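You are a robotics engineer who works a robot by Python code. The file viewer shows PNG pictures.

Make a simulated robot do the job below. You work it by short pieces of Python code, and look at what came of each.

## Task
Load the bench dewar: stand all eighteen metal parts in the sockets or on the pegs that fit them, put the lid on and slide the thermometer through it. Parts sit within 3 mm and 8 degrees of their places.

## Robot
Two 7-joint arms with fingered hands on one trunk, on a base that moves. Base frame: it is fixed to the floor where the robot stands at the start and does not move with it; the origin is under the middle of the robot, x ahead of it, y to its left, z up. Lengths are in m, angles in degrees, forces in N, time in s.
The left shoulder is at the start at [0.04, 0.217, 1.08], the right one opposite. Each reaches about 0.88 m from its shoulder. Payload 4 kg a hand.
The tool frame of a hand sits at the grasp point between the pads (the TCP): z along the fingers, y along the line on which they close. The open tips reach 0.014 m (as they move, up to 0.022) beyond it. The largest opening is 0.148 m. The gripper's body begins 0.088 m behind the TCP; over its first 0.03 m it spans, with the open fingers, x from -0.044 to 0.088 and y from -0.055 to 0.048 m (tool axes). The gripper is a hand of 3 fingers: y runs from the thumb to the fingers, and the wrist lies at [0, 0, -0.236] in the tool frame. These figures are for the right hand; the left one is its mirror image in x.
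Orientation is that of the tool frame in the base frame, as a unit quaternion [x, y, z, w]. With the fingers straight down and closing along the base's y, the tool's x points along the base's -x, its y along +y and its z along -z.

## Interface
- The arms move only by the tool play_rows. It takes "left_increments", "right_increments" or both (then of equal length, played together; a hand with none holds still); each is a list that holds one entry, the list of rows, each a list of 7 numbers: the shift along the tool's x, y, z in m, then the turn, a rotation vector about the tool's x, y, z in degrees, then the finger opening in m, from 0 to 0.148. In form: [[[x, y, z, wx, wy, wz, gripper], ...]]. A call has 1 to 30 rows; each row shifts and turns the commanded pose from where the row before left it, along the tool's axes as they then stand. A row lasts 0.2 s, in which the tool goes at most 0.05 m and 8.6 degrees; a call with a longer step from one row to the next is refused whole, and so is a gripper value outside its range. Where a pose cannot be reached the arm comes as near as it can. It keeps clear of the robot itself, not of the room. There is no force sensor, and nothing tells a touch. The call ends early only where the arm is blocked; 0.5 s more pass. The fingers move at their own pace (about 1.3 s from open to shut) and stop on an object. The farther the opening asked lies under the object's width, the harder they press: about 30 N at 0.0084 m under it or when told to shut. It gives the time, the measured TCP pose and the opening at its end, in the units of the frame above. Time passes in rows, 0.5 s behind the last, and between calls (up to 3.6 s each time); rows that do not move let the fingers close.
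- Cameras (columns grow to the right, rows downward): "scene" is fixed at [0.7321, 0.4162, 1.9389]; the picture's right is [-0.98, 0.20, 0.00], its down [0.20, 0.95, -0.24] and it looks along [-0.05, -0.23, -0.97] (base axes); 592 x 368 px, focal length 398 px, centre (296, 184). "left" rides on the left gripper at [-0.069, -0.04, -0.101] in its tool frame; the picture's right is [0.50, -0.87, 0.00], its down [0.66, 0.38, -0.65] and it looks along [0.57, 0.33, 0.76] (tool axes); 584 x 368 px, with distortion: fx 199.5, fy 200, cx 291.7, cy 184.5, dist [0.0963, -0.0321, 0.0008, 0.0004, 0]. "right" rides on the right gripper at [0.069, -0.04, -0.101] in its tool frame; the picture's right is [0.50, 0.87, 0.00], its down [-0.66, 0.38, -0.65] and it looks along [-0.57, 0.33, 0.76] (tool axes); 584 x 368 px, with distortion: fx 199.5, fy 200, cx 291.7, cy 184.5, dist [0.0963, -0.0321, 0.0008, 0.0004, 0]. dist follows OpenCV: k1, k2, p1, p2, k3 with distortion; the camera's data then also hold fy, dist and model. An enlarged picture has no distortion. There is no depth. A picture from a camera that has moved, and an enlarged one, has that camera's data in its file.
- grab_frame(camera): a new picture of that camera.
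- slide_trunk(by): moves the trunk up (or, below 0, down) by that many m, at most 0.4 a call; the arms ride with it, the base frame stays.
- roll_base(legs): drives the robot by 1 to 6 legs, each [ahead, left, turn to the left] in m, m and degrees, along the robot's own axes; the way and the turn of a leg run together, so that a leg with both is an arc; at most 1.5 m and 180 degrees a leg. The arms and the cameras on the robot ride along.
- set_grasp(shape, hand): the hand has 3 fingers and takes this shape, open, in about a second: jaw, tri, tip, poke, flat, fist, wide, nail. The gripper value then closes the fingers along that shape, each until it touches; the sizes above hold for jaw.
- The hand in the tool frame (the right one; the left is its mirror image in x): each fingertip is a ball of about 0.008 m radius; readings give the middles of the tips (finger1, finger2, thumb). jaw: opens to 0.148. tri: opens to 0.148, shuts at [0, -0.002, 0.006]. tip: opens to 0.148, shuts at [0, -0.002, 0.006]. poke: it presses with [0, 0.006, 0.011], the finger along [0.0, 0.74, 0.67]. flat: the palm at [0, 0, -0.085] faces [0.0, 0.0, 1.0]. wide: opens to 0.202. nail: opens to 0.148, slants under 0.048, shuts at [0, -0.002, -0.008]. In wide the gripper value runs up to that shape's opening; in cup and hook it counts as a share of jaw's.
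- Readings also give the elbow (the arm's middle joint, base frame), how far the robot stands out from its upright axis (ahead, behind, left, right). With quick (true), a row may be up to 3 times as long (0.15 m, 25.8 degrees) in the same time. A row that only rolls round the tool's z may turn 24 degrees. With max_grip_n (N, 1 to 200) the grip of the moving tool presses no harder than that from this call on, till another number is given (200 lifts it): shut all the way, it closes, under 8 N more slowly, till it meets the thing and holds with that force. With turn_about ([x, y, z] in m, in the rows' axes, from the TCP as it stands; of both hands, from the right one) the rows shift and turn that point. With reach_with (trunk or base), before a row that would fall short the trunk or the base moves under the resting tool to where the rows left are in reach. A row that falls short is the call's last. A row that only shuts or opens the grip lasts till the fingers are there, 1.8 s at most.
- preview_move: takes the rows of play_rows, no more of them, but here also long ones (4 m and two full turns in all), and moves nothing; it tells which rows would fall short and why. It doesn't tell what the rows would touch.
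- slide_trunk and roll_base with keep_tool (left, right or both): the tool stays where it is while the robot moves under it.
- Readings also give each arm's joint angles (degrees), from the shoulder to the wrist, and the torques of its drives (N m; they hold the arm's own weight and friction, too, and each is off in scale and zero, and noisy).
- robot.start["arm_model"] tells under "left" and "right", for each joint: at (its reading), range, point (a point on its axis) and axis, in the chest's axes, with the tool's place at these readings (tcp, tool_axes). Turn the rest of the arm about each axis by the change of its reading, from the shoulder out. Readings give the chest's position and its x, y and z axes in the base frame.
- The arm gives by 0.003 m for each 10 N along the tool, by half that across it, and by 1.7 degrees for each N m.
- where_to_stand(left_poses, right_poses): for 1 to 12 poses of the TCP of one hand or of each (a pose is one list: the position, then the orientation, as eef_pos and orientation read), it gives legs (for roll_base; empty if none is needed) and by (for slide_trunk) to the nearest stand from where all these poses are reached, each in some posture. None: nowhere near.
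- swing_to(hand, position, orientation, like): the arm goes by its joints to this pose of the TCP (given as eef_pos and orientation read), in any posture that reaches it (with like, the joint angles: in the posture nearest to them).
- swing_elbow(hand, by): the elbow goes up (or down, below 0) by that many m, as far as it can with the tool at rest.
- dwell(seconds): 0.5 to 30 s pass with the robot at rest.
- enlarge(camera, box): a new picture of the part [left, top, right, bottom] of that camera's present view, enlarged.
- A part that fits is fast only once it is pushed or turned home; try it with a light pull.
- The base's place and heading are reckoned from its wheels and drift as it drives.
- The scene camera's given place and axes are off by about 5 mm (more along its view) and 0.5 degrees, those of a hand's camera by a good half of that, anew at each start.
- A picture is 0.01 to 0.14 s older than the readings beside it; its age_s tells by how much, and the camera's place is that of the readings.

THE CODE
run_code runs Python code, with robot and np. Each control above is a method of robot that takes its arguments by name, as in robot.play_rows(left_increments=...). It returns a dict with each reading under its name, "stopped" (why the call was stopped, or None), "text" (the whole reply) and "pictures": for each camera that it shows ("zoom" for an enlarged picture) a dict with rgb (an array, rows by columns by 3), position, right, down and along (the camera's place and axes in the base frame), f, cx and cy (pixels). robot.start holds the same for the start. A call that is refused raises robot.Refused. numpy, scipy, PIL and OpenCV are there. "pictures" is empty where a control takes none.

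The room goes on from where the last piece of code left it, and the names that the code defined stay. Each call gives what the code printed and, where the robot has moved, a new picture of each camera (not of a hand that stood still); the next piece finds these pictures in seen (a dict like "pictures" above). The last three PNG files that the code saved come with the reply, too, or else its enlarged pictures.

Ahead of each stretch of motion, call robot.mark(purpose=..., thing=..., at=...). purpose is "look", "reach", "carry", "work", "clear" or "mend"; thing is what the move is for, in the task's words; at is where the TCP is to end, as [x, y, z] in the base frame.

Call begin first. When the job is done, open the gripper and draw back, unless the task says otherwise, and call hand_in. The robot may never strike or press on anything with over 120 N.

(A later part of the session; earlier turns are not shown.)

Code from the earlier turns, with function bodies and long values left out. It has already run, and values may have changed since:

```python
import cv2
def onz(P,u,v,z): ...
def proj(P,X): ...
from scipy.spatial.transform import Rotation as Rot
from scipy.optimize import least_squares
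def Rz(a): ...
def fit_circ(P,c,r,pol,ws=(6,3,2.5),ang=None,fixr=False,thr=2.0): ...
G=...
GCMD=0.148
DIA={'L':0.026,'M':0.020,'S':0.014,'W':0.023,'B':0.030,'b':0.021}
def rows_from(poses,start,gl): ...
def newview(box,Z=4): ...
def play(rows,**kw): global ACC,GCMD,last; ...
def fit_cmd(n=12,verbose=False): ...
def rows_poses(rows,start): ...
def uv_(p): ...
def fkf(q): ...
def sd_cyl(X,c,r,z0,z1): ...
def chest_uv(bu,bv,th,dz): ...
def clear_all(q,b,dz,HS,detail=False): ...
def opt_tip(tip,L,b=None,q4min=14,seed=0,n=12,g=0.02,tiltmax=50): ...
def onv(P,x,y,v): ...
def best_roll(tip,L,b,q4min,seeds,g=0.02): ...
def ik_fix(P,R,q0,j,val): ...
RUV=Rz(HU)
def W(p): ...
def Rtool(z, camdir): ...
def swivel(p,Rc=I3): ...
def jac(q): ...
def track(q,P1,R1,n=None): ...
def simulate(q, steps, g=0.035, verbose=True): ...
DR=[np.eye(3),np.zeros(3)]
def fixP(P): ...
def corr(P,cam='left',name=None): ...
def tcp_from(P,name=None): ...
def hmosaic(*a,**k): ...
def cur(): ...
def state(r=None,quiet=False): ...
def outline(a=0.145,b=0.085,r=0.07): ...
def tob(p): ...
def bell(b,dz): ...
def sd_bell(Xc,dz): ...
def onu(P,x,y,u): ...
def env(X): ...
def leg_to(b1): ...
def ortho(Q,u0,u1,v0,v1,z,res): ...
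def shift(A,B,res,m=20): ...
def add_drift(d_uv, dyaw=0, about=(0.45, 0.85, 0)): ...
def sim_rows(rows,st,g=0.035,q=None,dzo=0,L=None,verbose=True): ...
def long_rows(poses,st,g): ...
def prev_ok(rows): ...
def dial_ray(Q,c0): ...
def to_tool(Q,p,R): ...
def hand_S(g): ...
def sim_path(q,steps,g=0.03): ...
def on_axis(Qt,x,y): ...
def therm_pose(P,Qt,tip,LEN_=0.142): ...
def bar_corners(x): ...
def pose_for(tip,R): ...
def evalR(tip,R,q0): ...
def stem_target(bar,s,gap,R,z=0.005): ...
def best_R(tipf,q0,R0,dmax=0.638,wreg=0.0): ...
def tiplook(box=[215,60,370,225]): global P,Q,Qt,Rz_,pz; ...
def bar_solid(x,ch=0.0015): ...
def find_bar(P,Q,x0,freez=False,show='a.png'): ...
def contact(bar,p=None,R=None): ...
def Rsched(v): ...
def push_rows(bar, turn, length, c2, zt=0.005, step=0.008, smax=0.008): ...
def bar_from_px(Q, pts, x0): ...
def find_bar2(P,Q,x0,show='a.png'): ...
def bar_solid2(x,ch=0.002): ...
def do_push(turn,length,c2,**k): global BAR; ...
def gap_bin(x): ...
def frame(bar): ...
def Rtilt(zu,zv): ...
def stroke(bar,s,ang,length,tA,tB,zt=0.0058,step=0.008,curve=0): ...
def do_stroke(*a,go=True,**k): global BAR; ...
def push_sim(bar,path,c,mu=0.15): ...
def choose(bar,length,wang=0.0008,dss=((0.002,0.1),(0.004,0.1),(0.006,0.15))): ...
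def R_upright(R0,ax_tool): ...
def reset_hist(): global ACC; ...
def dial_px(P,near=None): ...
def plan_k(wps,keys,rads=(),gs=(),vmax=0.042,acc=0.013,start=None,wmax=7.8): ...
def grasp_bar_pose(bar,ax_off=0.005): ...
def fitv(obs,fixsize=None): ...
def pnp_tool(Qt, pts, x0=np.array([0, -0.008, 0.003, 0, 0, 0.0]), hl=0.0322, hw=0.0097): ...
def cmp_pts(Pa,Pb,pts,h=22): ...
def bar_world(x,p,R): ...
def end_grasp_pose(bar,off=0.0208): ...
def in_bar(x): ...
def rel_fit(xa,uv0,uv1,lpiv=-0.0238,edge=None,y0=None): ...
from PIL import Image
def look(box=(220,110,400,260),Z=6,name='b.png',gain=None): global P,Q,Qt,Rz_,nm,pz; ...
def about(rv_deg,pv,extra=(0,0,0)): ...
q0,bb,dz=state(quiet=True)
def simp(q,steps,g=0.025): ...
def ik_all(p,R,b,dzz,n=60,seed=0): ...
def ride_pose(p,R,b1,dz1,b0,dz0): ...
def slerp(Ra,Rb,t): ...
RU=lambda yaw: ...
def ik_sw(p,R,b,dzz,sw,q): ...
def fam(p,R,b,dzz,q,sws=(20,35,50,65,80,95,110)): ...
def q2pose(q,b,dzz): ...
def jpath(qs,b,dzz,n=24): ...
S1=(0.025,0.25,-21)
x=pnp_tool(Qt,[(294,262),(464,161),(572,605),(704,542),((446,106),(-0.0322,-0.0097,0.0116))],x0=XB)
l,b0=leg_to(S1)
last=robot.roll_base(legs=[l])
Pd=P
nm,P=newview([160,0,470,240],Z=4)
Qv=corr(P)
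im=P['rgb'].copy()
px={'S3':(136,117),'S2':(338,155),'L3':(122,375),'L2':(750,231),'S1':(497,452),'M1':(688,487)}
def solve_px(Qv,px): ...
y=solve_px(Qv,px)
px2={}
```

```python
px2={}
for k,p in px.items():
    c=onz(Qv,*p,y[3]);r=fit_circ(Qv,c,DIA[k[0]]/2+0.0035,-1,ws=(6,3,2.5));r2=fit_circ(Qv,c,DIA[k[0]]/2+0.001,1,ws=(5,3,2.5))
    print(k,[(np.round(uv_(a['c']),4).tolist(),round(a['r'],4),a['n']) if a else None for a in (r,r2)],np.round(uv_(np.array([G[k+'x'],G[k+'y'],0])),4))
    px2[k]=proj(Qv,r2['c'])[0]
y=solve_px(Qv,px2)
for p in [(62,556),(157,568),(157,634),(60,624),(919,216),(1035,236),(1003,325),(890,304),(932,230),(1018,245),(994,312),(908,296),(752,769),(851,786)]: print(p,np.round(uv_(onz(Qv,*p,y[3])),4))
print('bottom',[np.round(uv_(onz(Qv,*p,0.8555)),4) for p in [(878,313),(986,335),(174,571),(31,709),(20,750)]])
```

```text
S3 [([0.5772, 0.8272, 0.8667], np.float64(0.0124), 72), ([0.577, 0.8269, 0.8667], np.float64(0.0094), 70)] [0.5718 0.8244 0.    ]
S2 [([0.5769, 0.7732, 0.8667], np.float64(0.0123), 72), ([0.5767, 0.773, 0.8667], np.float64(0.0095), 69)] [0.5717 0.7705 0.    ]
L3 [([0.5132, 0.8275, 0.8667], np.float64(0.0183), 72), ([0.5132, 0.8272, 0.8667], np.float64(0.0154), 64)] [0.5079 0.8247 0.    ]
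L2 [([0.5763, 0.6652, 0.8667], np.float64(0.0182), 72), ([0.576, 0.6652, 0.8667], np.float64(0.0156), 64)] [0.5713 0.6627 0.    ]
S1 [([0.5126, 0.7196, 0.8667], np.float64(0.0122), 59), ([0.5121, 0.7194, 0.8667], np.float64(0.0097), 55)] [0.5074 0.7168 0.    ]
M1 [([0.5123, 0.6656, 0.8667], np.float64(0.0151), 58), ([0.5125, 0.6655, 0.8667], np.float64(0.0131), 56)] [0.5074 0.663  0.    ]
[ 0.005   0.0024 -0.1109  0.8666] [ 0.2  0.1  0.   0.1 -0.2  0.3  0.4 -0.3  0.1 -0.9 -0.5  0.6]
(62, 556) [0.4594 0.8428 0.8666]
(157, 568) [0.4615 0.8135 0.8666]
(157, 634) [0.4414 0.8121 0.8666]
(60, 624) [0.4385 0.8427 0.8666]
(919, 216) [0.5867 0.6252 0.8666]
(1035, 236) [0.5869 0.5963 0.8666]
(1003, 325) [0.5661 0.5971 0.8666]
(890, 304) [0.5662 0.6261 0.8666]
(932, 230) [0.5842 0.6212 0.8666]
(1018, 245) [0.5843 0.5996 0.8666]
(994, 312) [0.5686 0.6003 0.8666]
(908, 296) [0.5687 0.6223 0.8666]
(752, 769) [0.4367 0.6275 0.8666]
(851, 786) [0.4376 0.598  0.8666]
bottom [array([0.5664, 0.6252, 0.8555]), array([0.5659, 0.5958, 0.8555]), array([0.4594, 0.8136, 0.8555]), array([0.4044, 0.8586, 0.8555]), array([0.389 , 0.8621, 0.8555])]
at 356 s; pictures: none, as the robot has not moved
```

```python
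add_drift((0.005,0.0024),-0.11,about=(0.55,0.74,0));reset_hist()
q0,bb,dz=state()
RH0=np.stack([[0,0,-1],[0,1,0],[1,0,0]],1).astype(float)
HB=np.array([0.4438,0.8247,0.8555])
def level_pose(x,gap,extra=1.5):
    Rb=Rot.from_rotvec(x[3:]).as_matrix();Rw=Rot.from_rotvec([0,np.radians(extra),0]).as_matrix()@RH0;Rt_=Rw@Rb.T
    foot=x[:3]+Rb@[0.035,0,0.0058];return HB+[0,0,gap]-Rt_@foot,Rt_
pL,RL=level_pose(x,0.005);print(pL,np.round(RL,3))
fam(pL,RL,bb,0,np.array([60,125,-120,107,-76,-66,-68.]),(15,25,35,45))
pH=pL+[0,0,0.09]
for sw in (20,30,40):
    qT,c_=ik_sw(pH,RL,bb,0,sw,np.array([60,125,-120,107,-76,-66,-68.]));print(sw,np.round(qT))
    J=jpath([q0,qT],bb,0,n=16)
    q,w,log=simp(q0,[(p,R,0,bb) for p,R in J]);print(w)
    for (p,R),l in list(zip(J,log))[1::2]: print('   ',np.round(p,2),np.round(R[:,2],2),np.round(R[:,0],2),l)
```

```text
base [  0.0183   0.249  -20.7911] chest [0.0206 0.2485 0.8311] travel [-0.001, 0.504] q [ 31.8 136.2 -10.9  96.  -95.4 107.  -69.8] sw 83 stop None
  tcp [0.4697 0.6979 0.9701] elbow [0.119 0.716 1.069] {'B2': (0.072, 27)} {'pedal': 0.417, 'leg': 0.409, 't2': 0.191}
[0.4377 0.8324 0.9038] [[-0.098  0.116  0.988]
 [ 0.006  0.993 -0.116]
 [-0.995 -0.006 -0.098]]
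   15 [  43  120 -122  102  -71  -84  -54] 3e-15 elbow [0.13 0.79 1.19] {}
   25 [  54  124 -124  102  -81  -73  -57] 2e-18 elbow [0.1  0.79 1.17] {}
   35 [  63  128 -124  102  -90  -63  -58] 7e-19 elbow [0.06 0.79 1.16] {}
   45 [  72  131 -124  102 -101  -54  -56] 6e-18 elbow [0.03 0.79 1.13] {}
20 [  35.  132. -110.  108.  -76.  -78.  -48.]
{'self': (0.128, 15), 'B2': (0.049, 64, 15), 't2top': (0.03, 2, 15)}
    [0.51 0.75 1.18] [ 0.53  0.22 -0.82] [-0.65 -0.52 -0.56] ([36, 129, -17, 97, -105, 96, -69], 87, np.float64(0.0))
    [0.55 0.8  1.15] [ 0.63  0.25 -0.73] [-0.61 -0.42 -0.67] ([46, 122, -28, 99, -113, 85, -69], 91, np.float64(0.0))
    [0.57 0.83 1.11] [ 0.73  0.24 -0.64] [-0.56 -0.32 -0.77] ([59, 119, -45, 100, -117, 71, -70], 94, np.float64(0.0))
    [0.57 0.85 1.08] [ 0.82  0.21 -0.53] [-0.49 -0.23 -0.84] ([72, 121, -62, 102, -116, 55, -72], 94, np.float64(0.0))
    [0.56 0.86 1.04] [ 0.89  0.15 -0.43] [-0.41 -0.15 -0.9 ] ([83, 124, -77, 103, -110, 39, -78], 93, np.float64(0.0))
    [0.53 0.86 1.02] [ 0.95  0.07 -0.32] [-0.31 -0.09 -0.95] ([93, 130, -88, 105, -96, 27, -95], 95, np.float64(0.0))
    [0.49 0.85 1.  ] [ 0.98 -0.02 -0.21] [-0.21 -0.04 -0.98] ([108, 138, -94, 106, -79, 31, -125], 105, np.float64(0.0))
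    [0.44 0.83 0.99] [ 0.99 -0.12 -0.1 ] [-0.1   0.01 -1.  ] ([117, 146, -94, 108, -66, 42, -151], 114, np.float64(0.016))
30 [  45.  134. -110.  108.  -85.  -67.  -50.]
{'self': (0.128, 15), 't2top': (0.029, 2, 15), 'B2': (0.05, 64, 15)}
    [0.51 0.76 1.19] [ 0.53  0.23 -0.81] [-0.64 -0.53 -0.56] ([37, 130, -18, 97, -105, 96, -69], 87, np.float64(0.0))
    [0.54 0.81 1.16] [ 0.63  0.28 -0.72] [-0.59 -0.43 -0.68] ([47, 124, -29, 99, -113, 85, -70], 92, np.float64(0.0))
    [0.55 0.84 1.13] [ 0.73  0.28 -0.62] [-0.54 -0.32 -0.78] ([60, 121, -44, 100, -118, 73, -71], 95, np.float64(0.0))
    [0.56 0.86 1.09] [ 0.82  0.25 -0.52] [-0.48 -0.22 -0.85] ([73, 122, -60, 102, -117, 58, -74], 96, np.float64(0.0))
    [0.55 0.87 1.06] [ 0.89  0.19 -0.42] [-0.4  -0.13 -0.91] ([85, 126, -74, 103, -112, 43, -80], 97, np.float64(0.0))
    [0.52 0.87 1.03] [ 0.94  0.1  -0.31] [-0.31 -0.07 -0.95] ([95, 131, -85, 105, -99, 32, -97], 98, np.float64(0.0))
    [0.49 0.86 1.01] [ 0.98 -0.   -0.21] [-0.21 -0.02 -0.98] ([108, 139, -92, 106, -82, 34, -125], 107, np.float64(0.0))
    [0.44 0.83 0.99] [ 0.99 -0.12 -0.1 ] [-0.1   0.01 -1.  ] ([118, 146, -93, 108, -69, 43, -150], 116, np.float64(0.017))
40 [  54.  137. -109.  108.  -95.  -57.  -50.]
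{'self': (0.127, 15), 't2top': (0.028, 2, 15), 'B2': (0.05, 64, 15)}
    [0.5  0.76 1.2 ] [ 0.53  0.25 -0.81] [-0.62 -0.53 -0.57] ([38, 130, -18, 97, -105, 96, -69], 87, np.float64(0.0))
    [0.52 0.81 1.17] [ 0.64  0.31 -0.71] [-0.57 -0.43 -0.7 ] ([48, 126, -29, 99, -114, 86, -70], 92, np.float64(0.0))
    [0.54 0.86 1.14] [ 0.73  0.32 -0.6 ] [-0.51 -0.33 -0.79] ([61, 123, -43, 100, -119, 74, -71], 96, np.float64(0.0))
    [0.54 0.88 1.11] [ 0.81  0.3  -0.5 ] [-0.45 -0.22 -0.86] ([74, 124, -58, 102, -119, 60, -75], 98, np.float64(0.0))
    [0.53 0.89 1.08] [ 0.88  0.23 -0.4 ] [-0.38 -0.12 -0.92] ([86, 127, -72, 103, -114, 46, -81], 100, np.float64(0.0))
    [0.51 0.88 1.05] [ 0.94  0.14 -0.31] [-0.3  -0.05 -0.95] ([96, 133, -83, 105, -102, 35, -97], 102, np.float64(0.0))
    [0.48 0.86 1.02] [ 0.98  0.02 -0.21] [-0.21 -0.01 -0.98] ([109, 139, -90, 106, -84, 35, -124], 109, np.float64(0.0))
    [0.44 0.83 0.99] [ 0.99 -0.12 -0.1 ] [-0.1   0.01 -1.  ] ([119, 146, -93, 108, -70, 44, -149], 117, np.float64(0.017))
at 356 s; pictures: none, as the robot has not moved
```

```python
def to_read(p_uv,R_uv):
    p=DR[0].T@(W(p_uv)-DR[1]);R=DR[0].T@RUV@R_uv;return [float(v) for v in p],[float(v) for v in Rot.from_matrix(R).as_quat()]
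pH=pL+[0,0,0.075];qT,c_=ik_sw(pH,RL,bb,0,25,np.array([50,125,-120,107,-76,-66,-58.]));print(np.round(qT))
robot.mark(purpose='mend',thing='fallen bar: stand it in its tray holder, to grip it by its end',at=[float(v) for v in W(pL)])
last=robot.slide_trunk(by=0.248);print(last['clock'],last['stopped']);state()
look();print(cmp_pts(Pd,P,[(294,262),(571,603)]))
```

```text
[  42.  131. -112.  107.  -81.  -72.  -51.]
359.8 None
base [  0.0184   0.249  -20.7911] chest [0.0202 0.2476 1.0771] travel [-0.249, 0.256] q [ 31.7 136.3 -10.7  95.7 -95.4 107.2 -70.1] sw 83 stop None
  tcp [0.4695 0.6978 1.2172] elbow [0.122 0.718 1.313] {} {'pedal': 0.417, 'leg': 0.409, 't2': 0.191}
[(-8.6, -7.3, 0.31), (-8.6, -11.5, 0.57)]
at 360 s; pictures: scene, right, left, b.png
```

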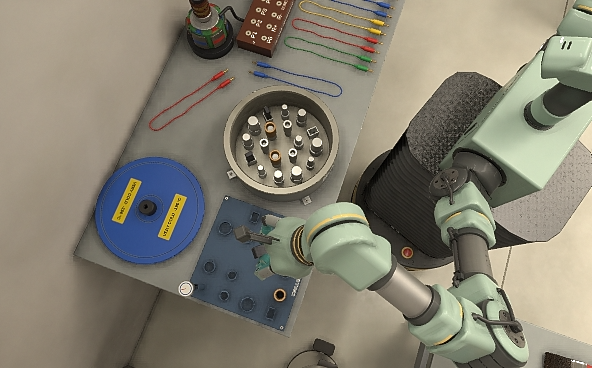

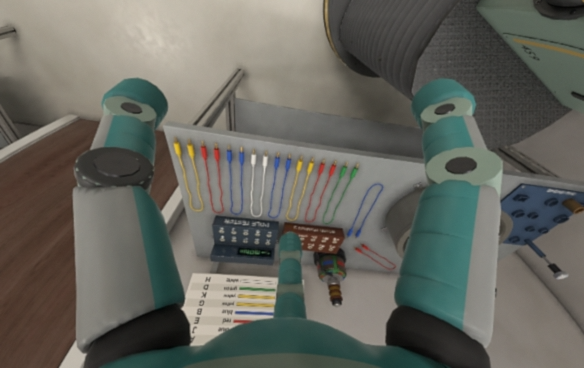

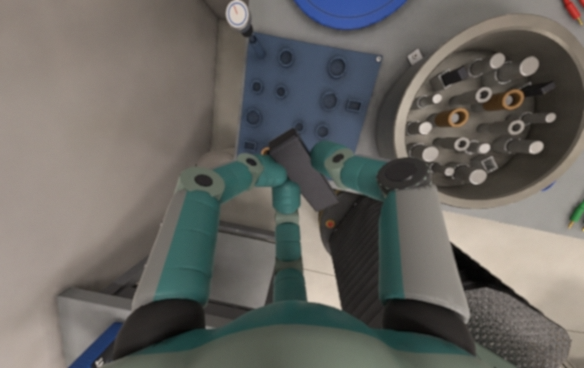

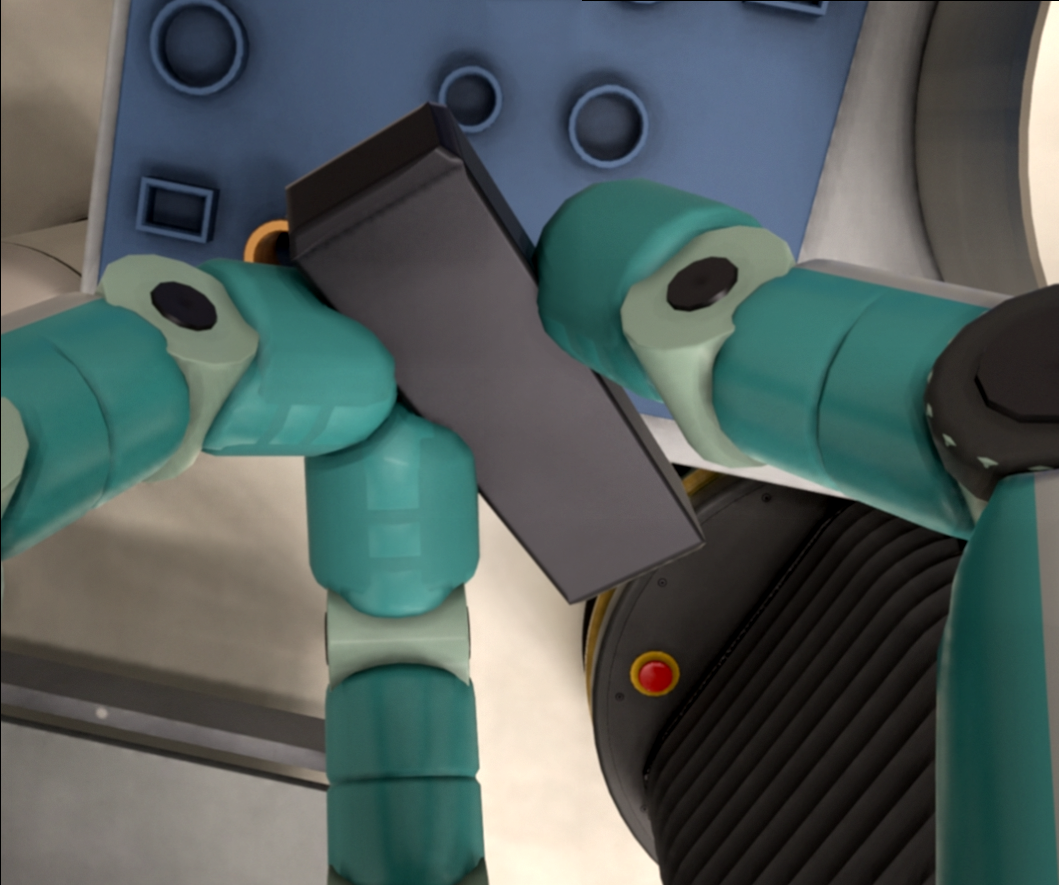

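```python
pp_,qq_=to_read(pH,RL)
last=robot.swing_to(hand='left',position=pp_,orientation=qq_,like=[float(v) for v in qT]);print(last['clock'],last['stopped'])
state();reset_hist();print(last['left_fingertips'],last['left_grip_width'])
look((210,110,430,330),Z=5)
```

```text
Traceback (most recent call last):
  File "code207", line 2, in <module>
    last=robot.swing_to(hand='left',position=pp_,orientation=qq_,like=[float(v) for v in qT]);print(last['clock'],last['stopped'])
Refused: it found no way there; nothing moved
at 360 s; pictures: scene
```

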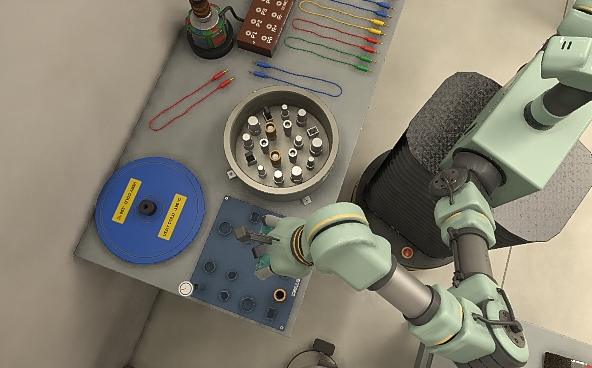

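```python
p0,R0c,_=cur()
def longrow(p_uv,R_uv,st=None):
    p0,Ra=cur()[:2] if st is None else st
    return rows_from([(W(p_uv),RUV@R_uv)],(p0,Ra),[GCMD])
print(robot.preview_move(left_increments=[longrow(pH,RL)])['text'])
print(robot.preview_move(left_increments=[longrow(pL,RL)])['text'])
print(pp_,qq_,robot.where_to_stand(left_poses=[pp_+qq_])['text'])
am=robot.start['arm_model']['left'];print(am)
```

```text
every row is in reach
left fingertips at the last pose, as now bent (base frame): [[0.818, 0.478, 0.986], [0.817, 0.479, 0.972], [0.801, 0.452, 0.979]]
left hand would fall short: row 1 (row 1: joint 2, 7 at its end (1 is at the shoulder); short by 0.029 m and 6.0 degrees; another posture of the arm reaches the last pose; with reach_with the robot looks for a place from which the rows are in reach)
left fingertips at the last pose, as now bent (base frame): [[0.818, 0.478, 0.911], [0.817, 0.479, 0.897], [0.801, 0.452, 0.904]]
[0.8105769520818956, 0.4718130992534013, 0.9788251258012729] [0.24287896916437274, 0.7001191608051061, -0.22387260212005114, 0.6330276652968675] legs: []
by: 0.0
{'at': [-4.68, 140.4, 29.68, 106.14, -72.44, 110.96, -92.95], 'range': [[-66.0, 170.0], [-23.0, 147.0], [-147.0, 147.0], [2.0, 144.0], [-164.0, 164.0], [-164.0, 164.0], [-172.0, 172.0]], 'point': [[0.0363, 0.1451, 0.0011], [0.0363, 0.2153, 0.0012], [0.0429, 0.285, 0.0854], [0.0851, 0.4363, 0.2894], [0.1688, 0.4032, 0.3157], [0.3273, 0.3005, 0.32], [0.3277, 0.3005, 0.265]], 'axis': [[0.0, -1.0, -0.0012], [0.9969, 0.0001, -0.0781], [-0.0602, -0.6366, -0.7689], [0.4504, 0.6701, -0.59], [-0.839, 0.5437, -0.0229], [-0.0498, 0.8642, 0.5008], [-0.0065, -0.001, 1.0]], 'slides': [False, False, False, False, False, False, False], 'tcp': [0.3288, 0.3007, 0.0844], 'tool_axes': [[-1.0, -0.0023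, -0.0065], [-0.0023, 1.0, 0.001], [0.0065, 0.001, -1.0]]}
at 360 s; pictures: scene
```

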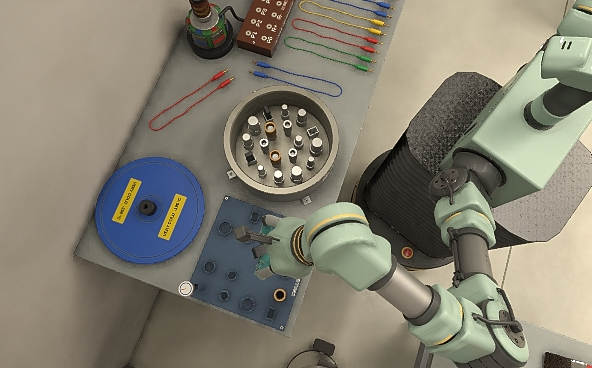

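```python
q0,bb,dz=state(quiet=True)
for off in [(0,0,0.12),(0,0,0.16),(0.03,0,0.16),(0,-0.04,0.14),(0.0,-0.08,0.14)]:
    for sw in (15,30):
        p=pL+off;qT,c_=ik_sw(p,RL,bb,dz,sw,np.array([40,130,-110,107,-76,-66,-58.]))
        q,w,log=simp(qT,[(pL+[0,0,0.04],RL,dz,bb),(pL,RL,dz,bb)])
        J=np.array([a for a,_ in jpath([q0,qT],bb,dz,n=16)]);a=uv_(cur()[0]);d=(p-a)/np.linalg.norm(p-a);dev=np.linalg.norm((J-a)-np.outer((J-a)@d,d),axis=1).max()
        print(off,sw,np.round(qT),'dev %.2f'%dev,'therm %.2f'%np.linalg.norm(J-[0.637,0.825,1.0],axis=1).min(),log[-1],w)
```

```text
(0, 0, 0.12) 15 [  27.  135. -107.  108.  -72.  -83.  -43.] dev 0.14 therm 0.09 ([37, 119, -120, 102, -67, -89, -52], 10, np.float64(0.0)) {'B2': (0.004, 17, 1), 'self': (0.239, 1), 'top': (-0.005, 64, 1), 'rail': (0.031, 64, 1), 'leg': (0.031, 64, 1)}
(0, 0, 0.12) 30 [  41.  138. -106.  108.  -86.  -67.  -46.] dev 0.13 therm 0.13 ([54, 124, -124, 102, -81, -73, -56], 26, np.float64(0.0)) {'B2': (0.004, 17, 1), 'self': (0.227, 1), 'top': (-0.005, 64, 1), 'rail': (0.031, 64, 1), 'leg': (0.031, 64, 1)}
(0, 0, 0.16) 15 [  24.  139. -103.  108.  -73.  -83.  -37.] dev 0.14 therm 0.11 ([36, 118, -120, 102, -66, -90, -52], 9, np.float64(0.0)) {'self': (0.24, 1), 'B2': (0.004, 17, 1), 'top': (-0.005, 64, 1), 'rail': (0.031, 64, 1), 'leg': (0.031, 64, 1)}
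(0, 0, 0.16) 30 [  37.  142. -101.  108.  -86.  -67.  -40.] dev 0.13 therm 0.15 ([53, 124, -124, 102, -81, -74, -56], 25, np.float64(0.0)) {'self': (0.228, 1), 'B2': (0.004, 17, 1), 'top': (-0.005, 64, 1), 'rail': (0.031, 64, 1), 'leg': (0.031, 64, 1)}
(0.03, 0, 0.16) 15 [ 21. 137. -99. 107. -70. -81. -38.] dev 0.13 therm 0.10 ([34, 118, -120, 102, -65, -92, -51], 8, np.float64(0.0)) {'self': (0.24, 1), 'B2': (0.004, 17, 1), 'top': (-0.005, 64, 1), 'rail': (0.031, 64, 1), 'leg': (0.031, 64, 1)}
(0.03, 0, 0.16) 30 [ 35. 139. -97. 107. -84. -65. -42.] dev 0.12 therm 0.13 ([52, 123, -123, 102, -79, -75, -56], 23, np.float64(0.0)) {'self': (0.229, 1), 'B2': (0.004, 17, 1), 'top': (-0.005, 64, 1), 'rail': (0.031, 64, 1), 'leg': (0.031, 64, 1)}
(0, -0.04, 0.14) 15 [  24.  139. -103.  118.  -69.  -82.  -48.] dev 0.13 therm 0.09 ([36, 118, -120, 102, -66, -90, -52], 10, np.float64(0.0)) {'B2': (0.004, 17, 1), 'self': (0.24, 1), 'top': (-0.005, 64, 1), 'rail': (0.031, 64, 1), 'leg': (0.031, 64, 1)}
(0, -0.04, 0.14) 30 [  38.  142. -102.  118.  -81.  -65.  -52.] dev 0.12 therm 0.12 ([53, 124, -123, 102, -80, -74, -56], 24, np.float64(0.0)) {'B2': (0.004, 17, 1), 'self': (0.228, 1), 'top': (-0.005, 64, 1), 'rail': (0.031, 64, 1), 'leg': (0.031, 64, 1)}
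(0.0, -0.08, 0.14) 15 [  22.  141. -101.  126.  -66.  -81.  -55.] dev 0.13 therm 0.10 ([36, 118, -120, 102, -66, -90, -52], 9, np.float64(0.0)) {'B2': (0.004, 17, 1), 'self': (0.24, 1), 'top': (-0.005, 64, 1), 'rail': (0.031, 64, 1), 'leg': (0.031, 64, 1)}
(0.0, -0.08, 0.14) 30 [  36.  144. -100.  126.  -76.  -64.  -61.] dev 0.11 therm 0.12 ([52, 123, -123, 102, -80, -75, -56], 24, np.float64(0.0)) {'B2': (0.004, 17, 1), 'self': (0.229, 1), 'top': (-0.005, 64, 1), 'rail': (0.031, 64, 1), 'leg': (0.031, 64, 1)}
at 360 s; pictures: none, as the robot has not moved
```

```python
done=False
for off,sw in [((0,0,0.12),25),((0.02,0,0.17),22)]:
    pH=pL+off;qT,c_=ik_sw(pH,RL,bb,dz,sw,np.array([40,130,-110,107,-76,-66,-58.]));pp_,qq_=to_read(pH,RL)
    try:
        last=robot.swing_to(hand='left',position=pp_,orientation=qq_,like=[float(v) for v in qT]);done=True;break
    except robot.Refused as e: print(off,np.round(qT),e)
if done:
    print(last['clock'],last['stopped']);state();reset_hist();print(last['left_fingertips'],last['left_grip_width'])
    look((210,110,430,330),Z=5)
```

```text
(0, 0, 0.12) [  36.  137. -106.  108.  -81.  -72.  -45.] it found no way there; nothing moved
(0.02, 0, 0.17) [ 28. 140. -99. 107. -77. -74. -39.] it found no way there; nothing moved
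at 360 s; pictures: scene
```

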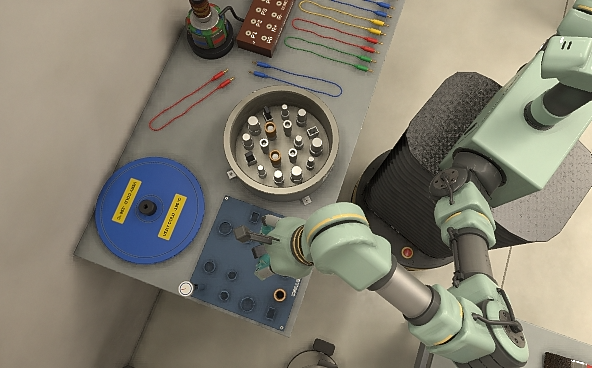

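```python
def flow(q,targets,step=4):
    out=[q.copy()]
    for qt in targets:
        for i in range(120):
            J=jac(q)[2];n=np.linalg.svd(J)[2][-1];d=qt-q;d=d-n*(n@d);L_=np.linalg.norm(d)
            if L_<step*2: break
            q=q+d/L_*step;out.append(q.copy())
    return np.array(out)
pH=pL+[0,0,0.07]
for sw in (0,15,30,45):
    qT,c_=ik_sw(pH,RL,bb,dz,sw,np.array([40,130,-110,107,-76,-66,-58.]))
    F=flow(q0.copy(),[qT]);print(sw,np.round(qT),'->',np.round(F[-1]),round(swivel(fkf(F[-1])[2])),np.round(q2pose(F[-1],bb,dz)[0],2),np.round(q2pose(F[-1],bb,dz)[1][:,2],2))
    steps=[q2pose(q,bb,dz)+(dz,bb) for q in F[3::3]]+[(pH,RL,dz,bb),(pL,RL,dz,bb)]
    q,w,log=simp(q0,steps);print(w,log[-3:],'max q2',max(l[0][1] for l in log))
    print(np.round([s[0] for s in steps[::3]],2).tolist())
```

```text
0 [  16.  125. -109.  107.  -57. -101.  -42.] -> [  59.  135. -109.  107. -109.  -58.  -28.] 45 [0.44 0.79 0.99] [ 0.95 -0.3  -0.08]
{'self': (0.199, 21), 'top': (-0.023, 64, 14), 'rail': (0.013, 64, 14), 'B2': (-0.026, 60, 15), 'leg': (0.022, 37, 15)} [([60, 135, -108, 107, -110, -57, -27], 47, np.float64(0.0)), ([65, 138, -111, 107, -106, -47, -49], 50, np.float64(0.0)), ([75, 133, -123, 102, -106, -50, -55], 49, np.float64(0.0))] max q2 138
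[[0.51, 0.72, 1.19], [0.62, 0.75, 1.08], [0.65, 0.74, 1.0], [0.65, 0.73, 0.94], [0.61, 0.74, 0.89], [0.55, 0.78, 0.88], [0.45, 0.8, 0.95], [0.44, 0.83, 0.9]]
15 [  32.  129. -112.  107.  -72.  -83.  -48.] -> [  63.  136. -111.  107. -111.  -52.  -36.] 48 [0.44 0.8  0.97] [ 0.96 -0.24 -0.11]
{'self': (0.196, 20), 'top': (-0.005, 64, 20), 'rail': (0.031, 64, 20), 'B2': (-0.006, 64, 18), 'leg': (0.031, 64, 20)} [([64, 134, -111, 106, -110, -49, -38], 48, np.float64(0.0)), ([67, 138, -111, 107, -108, -46, -48], 52, np.float64(0.0)), ([77, 134, -123, 102, -108, -48, -54], 51, np.float64(0.0))] max q2 138
[[0.5, 0.73, 1.19], [0.6, 0.78, 1.11], [0.63, 0.78, 1.03], [0.63, 0.77, 0.97], [0.6, 0.78, 0.92], [0.54, 0.8, 0.91], [0.45, 0.8, 0.96]]
30 [  47.  132. -112.  107.  -85.  -67.  -51.] -> [  67.  135. -111.  106. -111.  -44.  -45.] 52 [0.45 0.82 0.96] [ 0.98 -0.16 -0.13]
{'self': (0.194, 19), 'top': (-0.005, 64, 19), 'B2': (0.004, 17, 19), 'rail': (0.031, 64, 19), 'leg': (0.031, 64, 19)} [([68, 133, -110, 106, -109, -38, -50], 54, np.float64(0.0)), ([68, 138, -110, 107, -110, -44, -48], 53, np.float64(0.0)), ([78, 134, -122, 102, -110, -47, -53], 52, np.float64(0.0))] max q2 138
[[0.5, 0.74, 1.2], [0.57, 0.81, 1.13], [0.61, 0.82, 1.06], [0.61, 0.81, 1.0], [0.58, 0.82, 0.95], [0.53, 0.83, 0.94], [0.44, 0.83, 0.97]]
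45 [  61.  136. -111.  107. -100.  -52.  -51.] -> [  70.  138. -110.  107. -112.  -41.  -48.] 55 [0.45 0.83 0.97] [ 0.99 -0.12 -0.11]
{'self': (0.191, 19), 'top': (-0.005, 64, 19), 'B2': (0.004, 17, 19), 'rail': (0.031, 64, 19), 'leg': (0.031, 64, 19)} [([71, 136, -108, 106, -110, -36, -53], 58, np.float64(0.0)), ([70, 139, -110, 107, -113, -43, -47], 55, np.float64(0.0)), ([79, 135, -122, 102, -113, -45, -52], 54, np.float64(0.0))] max q2 139
[[0.49, 0.74, 1.21], [0.55, 0.83, 1.16], [0.58, 0.86, 1.1], [0.59, 0.86, 1.04], [0.55, 0.85, 0.99], [0.51, 0.85, 0.97], [0.44, 0.83, 0.97]]
at 360 s; pictures: none, as the robot has not moved
```

```python
_env2=env
def env(X):
    e=_env2(X);e['therm']=np.minimum(sd_cyl(X,(0.636,0.827),0.02,0.95,1.0),sd_cyl(X,(0.637,0.825),0.01,0.85,0.96));return e
def poses_to_rows(PS,st,vmax=0.03,acc=0.008,gs=()):
    pts=np.array([uv_(st[0])]+[p for p,_ in PS]);s=np.r_[0,np.cumsum(np.linalg.norm(np.diff(pts,axis=0),axis=1))];d=np.diff(s)
    return plan_k([W(p) for p,_ in PS],[(s[i+1]/s[-1],RUV@R) for i,(p,R) in enumerate(PS)],rads=[(0.49*d[i],0.49*d[i+1]) for i in range(len(d)-1)],vmax=vmax,acc=acc,start=st,gs=gs)
pH=pL+[0,0,0.05]
qT,c_=ik_sw(pL+[0,0,0.07],RL,bb,dz,42,np.array([40,130,-110,107,-76,-66,-58.]))
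F=flow(q0.copy(),[qT]);PS=[q2pose(q,bb,dz) for q in F[5:-3:5]];n=len(PS)
PS=[(p+np.array([-0.03,0,0.025])*np.sin(np.pi*(i+1)/(n+1.5)),R) for i,(p,R) in enumerate(PS)]+[(pH,RL)]
print(np.round([p for p,_ in PS],3))
st=fit_cmd(1) if False else cur()[:2]
rows,tr=poses_to_rows(PS,st);print(len(rows))
q,m=sim_rows(rows,st,0.025)
dn=rows_from([(W(pL),RUV@RL)],(W(pH),RUV@RL),[GCMD])
print(robot.preview_move(left_increments=[rows+dn])['text'])
q,w,log=simp(q0,[(uv_(p),RUV.T@R,dz,bb) for p,R,_ in rows_poses(rows+dn,st)[3::4]]);print(w)
for l in log[::2]: print(l)
```

```text
[[0.498 0.766 1.2  ]
 [0.525 0.814 1.177]
 [0.546 0.841 1.152]
 [0.559 0.852 1.124]
 [0.564 0.854 1.092]
 [0.562 0.85  1.057]
 [0.55  0.845 1.022]
 [0.53  0.846 0.997]
 [0.511 0.849 0.983]
 [0.486 0.844 0.973]
 [0.438 0.832 0.954]]
19
sim q [ 110.  146. -103.  106.  -42.   32. -171.] sw 100 elbow [-0.038  0.745  0.975] err 0.0146 {'therm': (0.055, 12, 11), 'B2': (0.044, 29, 18), 'top': (0.054, 37, 18), 't2top': (0.026, 2, 16)}
left hand would fall short: row 18, 19, 20 (row 18: joint 2, 7 at its end (1 is at the shoulder); short by 0.004 m and 0.0 degrees; another posture of the arm reaches the last pose; with reach_with the robot looks for a place from which the rows are in reach)
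left fingertips at the last pose, as now bent (base frame): [[0.818, 0.478, 0.911], [0.817, 0.479, 0.897], [0.801, 0.452, 0.904]]
{'self': (0.126, 19), 'therm': (0.055, 65, 11), 'top': (0.014, 64, 19), 'B2': (0.011, 17, 19), 't2top': (0.024, 2, 19), 'rail': (0.05, 64, 19), 'leg': (0.05, 64, 19)}
([31, 135, -11, 96, -96, 106, -70], 83, np.float64(0.0))
([35, 133, -15, 97, -101, 101, -70], 86, np.float64(0.0))
([42, 129, -22, 98, -110, 92, -71], 90, np.float64(0.0))
([52, 124, -34, 101, -118, 79, -74], 93, np.float64(0.0))
([69, 122, -55, 104, -121, 60, -78], 95, np.float64(0.0))
([83, 125, -76, 106, -116, 39, -84], 94, np.float64(0.0))
([94, 131, -93, 108, -99, 20, -99], 92, np.float64(0.0))
([113, 142, -99, 107, -76, 29, -137], 107, np.float64(0.0))
([117, 146, -100, 106, -64, 36, -154], 110, np.float64(0.01))
([111, 146, -102, 106, -46, 33, -169], 102, np.float64(0.017))
at 360 s; pictures: scene
```

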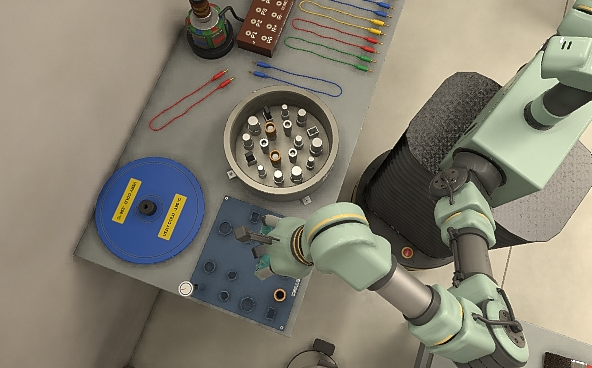

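```python
cands=[]
for h,sw in [(0.14,5),(0.14,20),(0.18,10),(0.18,25)]:
    qT,c_=ik_sw(pL+[0,0,h],RL,bb,dz,sw,np.array([40,130,-110,107,-76,-66,-58.]))
    F=flow(q0.copy(),[qT]);PS=[q2pose(q,bb,dz) for q in F[5:-6:5]]+[(pL+[0.01,0,0.075],RL),(pH,RL)]
    rows,tr=poses_to_rows(PS,st);print((h,sw),len(rows),np.round([p for p,_ in PS[::2]],2).tolist())
    print('  ',robot.preview_move(left_increments=[rows+dn])['text'][:100])
    RP=[(uv_(p),RUV.T@R) for p,R,_ in rows_poses(rows+dn,st)[3::4]]
    q,w,log=simp(q0,[a+(dz,bb) for a in RP]);print('  ',w,log[-1],'maxq2',max(l[0][1] for l in log))
    n=len(RP);print('   perturbed',[simp(q0,[(p+np.array(o)*np.sin(np.pi*i/(n-1)),R,dz,bb) for i,(p,R) in enumerate(RP)])[2][-1][1] for o in [(-0.03,0,0.025),(0,0.04,0),(-0.04,0.03,0.03)]])
    cands.append((rows,tr))
```

```text
(0.14, 5) 24 [[0.53, 0.74, 1.18], [0.63, 0.76, 1.07], [0.64, 0.76, 1.0], [0.61, 0.77, 0.94], [0.56, 0.8, 0.93], [0.47, 0.82, 0.96], [0.44, 0.83, 0.95]]
   every row is in reach
left fingertips at the last pose, as now bent (base frame): [[0.818, 0.478, 0.
   {'self': (0.193, 24), 'therm': (0.015, 49, 13), 'top': (-0.005, 64, 24), 'rail': (0.031, 64, 24), 'B2': (0.004, 17, 24), 'leg': (0.031, 64, 24)} ([78, 134, -122, 102, -110, -47, -53], 53, np.float64(0.0)) maxq2 137
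   perturbed [108, 108, 108]
(0.14, 20) 22 [[0.52, 0.75, 1.18], [0.61, 0.79, 1.11], [0.63, 0.79, 1.03], [0.6, 0.8, 0.98], [0.54, 0.83, 0.96], [0.45, 0.83, 0.98]]
   every row is in reach
left fingertips at the last pose, as now bent (base frame): [[0.818, 0.478, 0.
   {'self': (0.194, 22), 'therm': (-0.003, 42, 12), 'top': (-0.005, 64, 22), 'B2': (0.004, 17, 22), 'rail': (0.031, 64, 22), 'leg': (0.031, 64, 22)} ([78, 134, -122, 102, -110, -47, -54], 52, np.float64(0.0)) maxq2 137
   perturbed [108, 108, 108]
(0.18, 10) 23 [[0.53, 0.75, 1.18], [0.62, 0.78, 1.1], [0.64, 0.78, 1.02], [0.6, 0.79, 0.97], [0.54, 0.83, 0.96], [0.47, 0.84, 1.0], [0.44, 0.83, 0.95]]
   every row is in reach
left fingertips at the last pose, as now bent (base frame): [[0.818, 0.478, 0.
   {'self': (0.193, 23), 'therm': (0.0, 42, 13), 'top': (-0.005, 64, 23), 'B2': (0.004, 17, 23), 'rail': (0.031, 64, 23), 'leg': (0.031, 64, 23)} ([78, 134, -122, 102, -111, -47, -53], 53, np.float64(0.0)) maxq2 137
   perturbed [108, 108, 108]
(0.18, 25) 23 [[0.52, 0.75, 1.19], [0.6, 0.81, 1.13], [0.62, 0.81, 1.06], [0.59, 0.82, 1.01], [0.53, 0.85, 1.0], [0.47, 0.85, 1.03], [0.44, 0.83, 0.95]]
   every row is in reach
left fingertips at the last pose, as now bent (base frame): [[0.818, 0.478, 0.
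   {'self': (0.193, 23), 'therm': (0.008, 64, 11), 'B2': (0.004, 17, 23), 'top': (-0.005, 64, 23), 'rail': (0.031, 64, 23), 'leg': (0.031, 64, 23)} ([78, 134, -122, 102, -111, -47, -53], 53, np.float64(0.0)) maxq2 138
   perturbed [108, 108, 108]
at 360 s; pictures: scene
```

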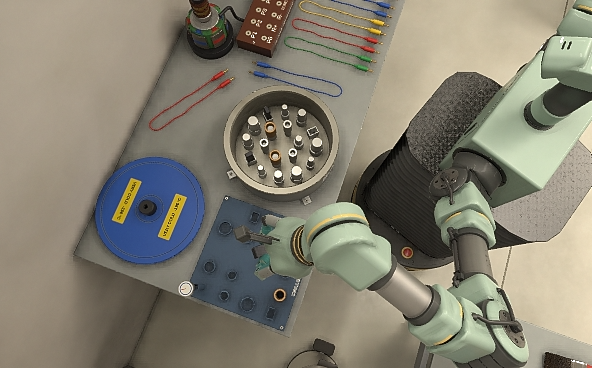

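```python
import time
def quick(q,RP):
    c,Rc=chest_uv(*bb,dz);Qs=[]
    for p,R in RP:
        q=track(q,Rc.T@(p-c),Rc.T@R)[-1][0];Qs.append(q)
    return np.array(Qs)
rng=np.random.default_rng(1);res=[];t0=time.time()
qF,_=ik_sw(pL+[0,0,0.09],RL,bb,dz,45,np.array([40,130,-110,107,-76,-66,-58.]))
while time.time()-t0<50:
    qm=np.array([rng.uniform(0,80),rng.uniform(115,145),rng.uniform(-110,-20),rng.uniform(95,125),rng.uniform(-120,-60),rng.uniform(-70,-30),rng.uniform(-80,-30)])
    F=flow(q0.copy(),[qm],step=5)
    if F[-1][5]>-25 or F[:,1].max()>143: continue
    PS=[q2pose(q,bb,dz) for q in F[4::4]];X=np.array([p for p,_ in PS])
    dth=np.linalg.norm(X-[0.637,0.825,1.0],axis=1).min()
    if dth<0.11 or X[:,2].min()<0.985: continue
    RP=PS+[(pL+[0.01,0,0.085],RL),(pH,RL)];Qs=quick(q0.copy(),RP)
    if Qs[-1][5]>-30 or Qs[:,1].max()>144: continue
    X=np.array([p for p,_ in RP]);Lp=np.linalg.norm(np.diff(X,axis=0),axis=1).sum();Rr=Rot.from_matrix([R for _,R in RP]);ang=np.degrees((Rr[1:]*Rr[:-1].inv()).magnitude()).sum()
    res.append((Lp+ang*0.003,dth,qm,RP,ang))
res.sort(key=lambda a:a[0]);print(len(res))
for r in res[:8]:
    RP=r[3];n=len(RP)
    ok=[int(quick(q0.copy(),[(p+np.array(o)*np.sin(np.pi*(i+1)/n),R) for i,(p,R) in enumerate(RP)])[-1][5]) for o in [(-0.02,0,0),(0.02,0,0),(0,0.02,0),(0,-0.02,0),(0,0,0.02),(0,0,-0.02)]]
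    print(round(r[0],2),round(r[1],2),round(r[4]),np.round(r[2]),ok,np.round([p for p,_ in RP[1::2]],2).tolist())
```

```text
73
0.71 0.14 97 [ 74. 135. -96. 108. -94. -45. -61.] [33, -39, 35, -37, 34, -39] [[0.54, 0.8, 1.2], [0.59, 0.83, 1.18], [0.6, 0.82, 1.15], [0.57, 0.82, 1.12], [0.53, 0.82, 1.11], [0.44, 0.83, 0.95]]
0.78 0.12 102 [ 45. 138. -84. 109. -85. -55. -69.] [33, -44, 33, -40, 33, -42] [[0.57, 0.78, 1.19], [0.63, 0.78, 1.16], [0.63, 0.77, 1.12], [0.59, 0.79, 1.1], [0.54, 0.8, 1.12], [0.44, 0.83, 0.95]]
0.81 0.17 102 [ 66. 124. -89. 114. -88. -47. -69.] [33, -42, 34, -36, 33, -40] [[0.56, 0.76, 1.18], [0.62, 0.75, 1.15], [0.64, 0.71, 1.13], [0.62, 0.69, 1.12], [0.45, 0.83, 0.99]]
0.85 0.15 114 [ 60. 136. -93. 120. -72. -57. -63.] [33, -38, 35, -35, -39, -38] [[0.56, 0.75, 1.18], [0.61, 0.74, 1.14], [0.61, 0.71, 1.11], [0.58, 0.72, 1.09], [0.51, 0.77, 1.1], [0.45, 0.83, 0.99]]
0.86 0.14 118 [  58.  138. -100.  123.  -80.  -68.  -38.] [32, -37, 35, -34, 34, -37] [[0.55, 0.76, 1.17], [0.61, 0.75, 1.13], [0.61, 0.71, 1.09], [0.58, 0.71, 1.06], [0.52, 0.72, 1.06], [0.45, 0.83, 0.99]]
0.89 0.2 104 [ 35. 133. -65. 107. -79. -57. -50.] [33, -44, 33, -37, 33, -40] [[0.6, 0.74, 1.21], [0.67, 0.7, 1.2], [0.67, 0.69, 1.18], [0.63, 0.72, 1.17], [0.59, 0.72, 1.19], [0.44, 0.83, 0.95]]
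0.89 0.15 112 [ 62. 131. -97. 124. -96. -58. -38.] [-42, -39, 34, -34, 34, -37] [[0.55, 0.77, 1.17], [0.61, 0.75, 1.13], [0.62, 0.7, 1.09], [0.59, 0.67, 1.07], [0.54, 0.65, 1.07], [0.44, 0.83, 0.95]]
0.91 0.16 122 [  70.  128. -103.  123.  -83.  -65.  -74.] [32, -41, 33, -35, 33, -39] [[0.55, 0.76, 1.17], [0.61, 0.74, 1.13], [0.63, 0.69, 1.1], [0.6, 0.67, 1.09], [0.54, 0.66, 1.09], [0.44, 0.83, 0.95]]
at 360 s; pictures: none, as the robot has not moved
```

```python
RP0=res[0][3];n=len(RP0);print(np.round([p for p,_ in RP0],3))
for bump in [(0.015,-0.025,-0.02),(0.02,-0.04,-0.03)]:
    RP=[(p+np.array(bump)*np.sin(np.pi*min((i+1)/(n-2),1)),R) for i,(p,R) in enumerate(RP0)]
    RP=RP[:-3]+[((RP[-4][0]+RP[-2][0])/2+[0,0,0.012],slerp(RP[-4][1],RL,0.7))]+RP[-2:]
    rows,tr=poses_to_rows(RP,st,vmax=0.028)
    RQ=[(uv_(p),RUV.T@R) for p,R,_ in rows_poses(rows+dn,st)[3::4]];m=len(RQ)
    print(bump,len(rows),robot.preview_move(left_increments=[rows+dn])['text'][:22],[int(quick(q0.copy(),[(p+np.array(o)*np.sin(np.pi*(i+1)/m),R) for i,(p,R) in enumerate(RQ)])[-1][5]) for o in [(-0.02,0,0),(0.02,0,0),(0,0.02,0),(0,-0.02,0),(0,0,0.02),(0,0,-0.02)]])
    q,w,log=simp(q0,[a+(dz,bb) for a in RQ[:-1]]);print(w)
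    for a,l in list(zip(RQ,log))[1::2]: print('  ',np.round(a[0],3),np.round(a[1][:,2],2),l)
    cands.append((rows,tr))
```

```text
[[0.503 0.759 1.21 ]
 [0.537 0.8   1.201]
 [0.565 0.82  1.192]
 [0.585 0.826 1.181]
 [0.597 0.824 1.166]
 [0.599 0.819 1.15 ]
 [0.591 0.816 1.132]
 [0.573 0.82  1.119]
 [0.553 0.826 1.115]
 [0.526 0.822 1.113]
 [0.448 0.832 0.989]
 [0.438 0.832 0.954]]
(0.015, -0.025, -0.02) 23 every row is in reach
 [-38, -35, -41, -33, -39, -35]
{'self': (0.18, 13), 'therm': (0.064, 64, 12), 'B2': (0.02, 64, 22), 'top': (0.045, 64, 22)}
   [0.481 0.714 1.213] [ 0.47  0.18 -0.86] ([33, 134, -12, 97, -99, 103, -69], 85, np.float64(0.0))
   [0.511 0.753 1.202] [ 0.6   0.24 -0.76] ([40, 129, -17, 100, -107, 94, -68], 91, np.float64(0.0))
   [0.551 0.787 1.187] [ 0.75  0.28 -0.6 ] ([50, 123, -27, 103, -117, 81, -68], 96, np.float64(0.0))
   [0.588 0.801 1.169] [ 0.87  0.25 -0.42] ([64, 118, -42, 106, -125, 64, -68], 99, np.float64(0.0))
   [0.611 0.798 1.144] [ 0.96  0.14 -0.23] ([78, 118, -62, 108, -129, 41, -66], 99, np.float64(0.0))
   [0.598 0.798 1.114] [1.   0.01 0.  ] ([95, 122, -85, 109, -133, 15, -60], 99, np.float64(0.0))
   [0.55  0.818 1.1  ] [ 0.99 -0.02  0.14] ([99, 130, -93, 109, -129, -4, -56], 96, np.float64(0.0))
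   [0.508 0.825 1.064] [ 1.   -0.08  0.  ] ([80, 136, -93, 108, -126, -19, -43], 78, np.float64(0.0))
   [0.473 0.829 1.021] [ 0.99 -0.1  -0.06] ([77, 139, -100, 108, -127, -28, -39], 70, np.float64(0.0))
   [0.447 0.832 0.982] [ 0.99 -0.12 -0.1 ] ([78, 140, -107, 107, -128, -33, -38], 66, np.float64(0.0))
   [0.439 0.833 0.958] [ 0.99 -0.12 -0.1 ] ([81, 140, -111, 106, -129, -35, -40], 65, np.float64(0.0))
(0.02, -0.04, -0.03) 23 every row is in reach
 [-35, -32, -36, -31, -35, -32]
{'self': (0.174, 22), 'therm': (0.06, 64, 11), 'B2': (0.02, 64, 22), 'top': (0.045, 64, 22)}
   [0.482 0.713 1.212] [ 0.48  0.18 -0.86] ([33, 134, -12, 97, -99, 103, -69], 85, np.float64(0.0))
   [0.514 0.749 1.198] [ 0.61  0.24 -0.75] ([40, 128, -17, 101, -108, 93, -66], 91, np.float64(0.0))
   [0.556 0.778 1.18 ] [ 0.76  0.28 -0.59] ([51, 122, -28, 105, -119, 79, -65], 96, np.float64(0.0))
   [0.594 0.788 1.159] [ 0.88  0.24 -0.41] ([63, 118, -44, 109, -128, 62, -64], 97, np.float64(0.0))
   [0.617 0.783 1.133] [ 0.97  0.13 -0.22] ([77, 118, -64, 111, -135, 39, -59], 96, np.float64(0.0))
   [0.6   0.788 1.106] [1.   0.01 0.01] ([97, 122, -88, 111, -143, 15, -50], 99, np.float64(0.0))
   [0.553 0.814 1.098] [ 0.99 -0.02  0.14] ([102, 130, -94, 109, -141, -2, -47], 99, np.float64(0.0))
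   [0.51  0.822 1.063] [ 1.   -0.07  0.  ] ([84, 136, -93, 109, -136, -16, -37], 82, np.float64(0.0))
   [0.473 0.828 1.021] [ 0.99 -0.1  -0.06] ([81, 139, -99, 108, -136, -25, -33], 74, np.float64(0.0))
   [0.447 0.832 0.982] [ 0.99 -0.12 -0.1 ] ([82, 141, -106, 107, -137, -30, -32], 70, np.float64(0.0))
   [0.439 0.833 0.958] [ 0.99 -0.12 -0.1 ] ([85, 141, -110, 106, -137, -32, -34], 70, np.float64(0.0))
at 360 s; pictures: scene
```

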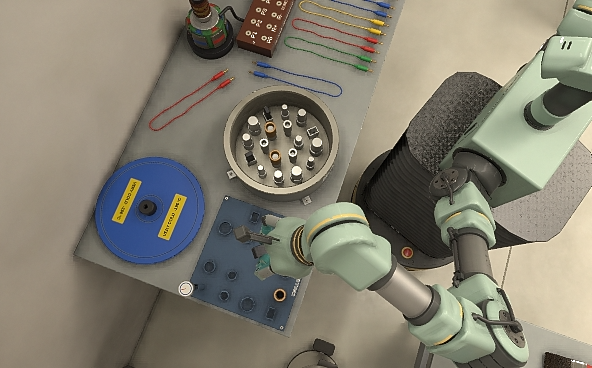

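```python
rows,tr=cands[-2];reset_hist()
robot.mark(purpose='mend',thing='fallen bar: stand it in its tray holder, to grip it by its end',at=[float(v) for v in W(pL)])
play(rows);state();print(last['left_fingertips'],last['left_grip_width'])
look((210,110,430,330),Z=5)
```

```text
t 364.8 cam [0.8106 0.479  0.9538] eef [0.8104 0.4779 0.9547] yaw -38.3 tilt [ 44.59 -35.55] g 0.028 q [80.4, 140.8, -111.8, 105.7, -127.4, -36.7, -40.3] stop None
base [  0.0184   0.249  -20.7911] chest [0.0209 0.2483 1.0771] travel [-0.249, 0.256] q [  80.4  140.8 -111.8  105.7 -127.4  -36.7  -40.3] sw 64 stop None
  tcp [0.437  0.8333 0.9547] elbow [-0.026  0.766  1.111] {'top': (0.05, 37), 'B2': (0.047, 13)} {'pedal': 0.417, 'leg': 0.409, 't2': 0.191}
[[-0.0066, 0.0096, 0.0004], [0.0074, 0.0108, 0.0004], [-0.0006, -0.0209, 0.0051]] 0.028
at 365 s; pictures: scene, left, b.png
```

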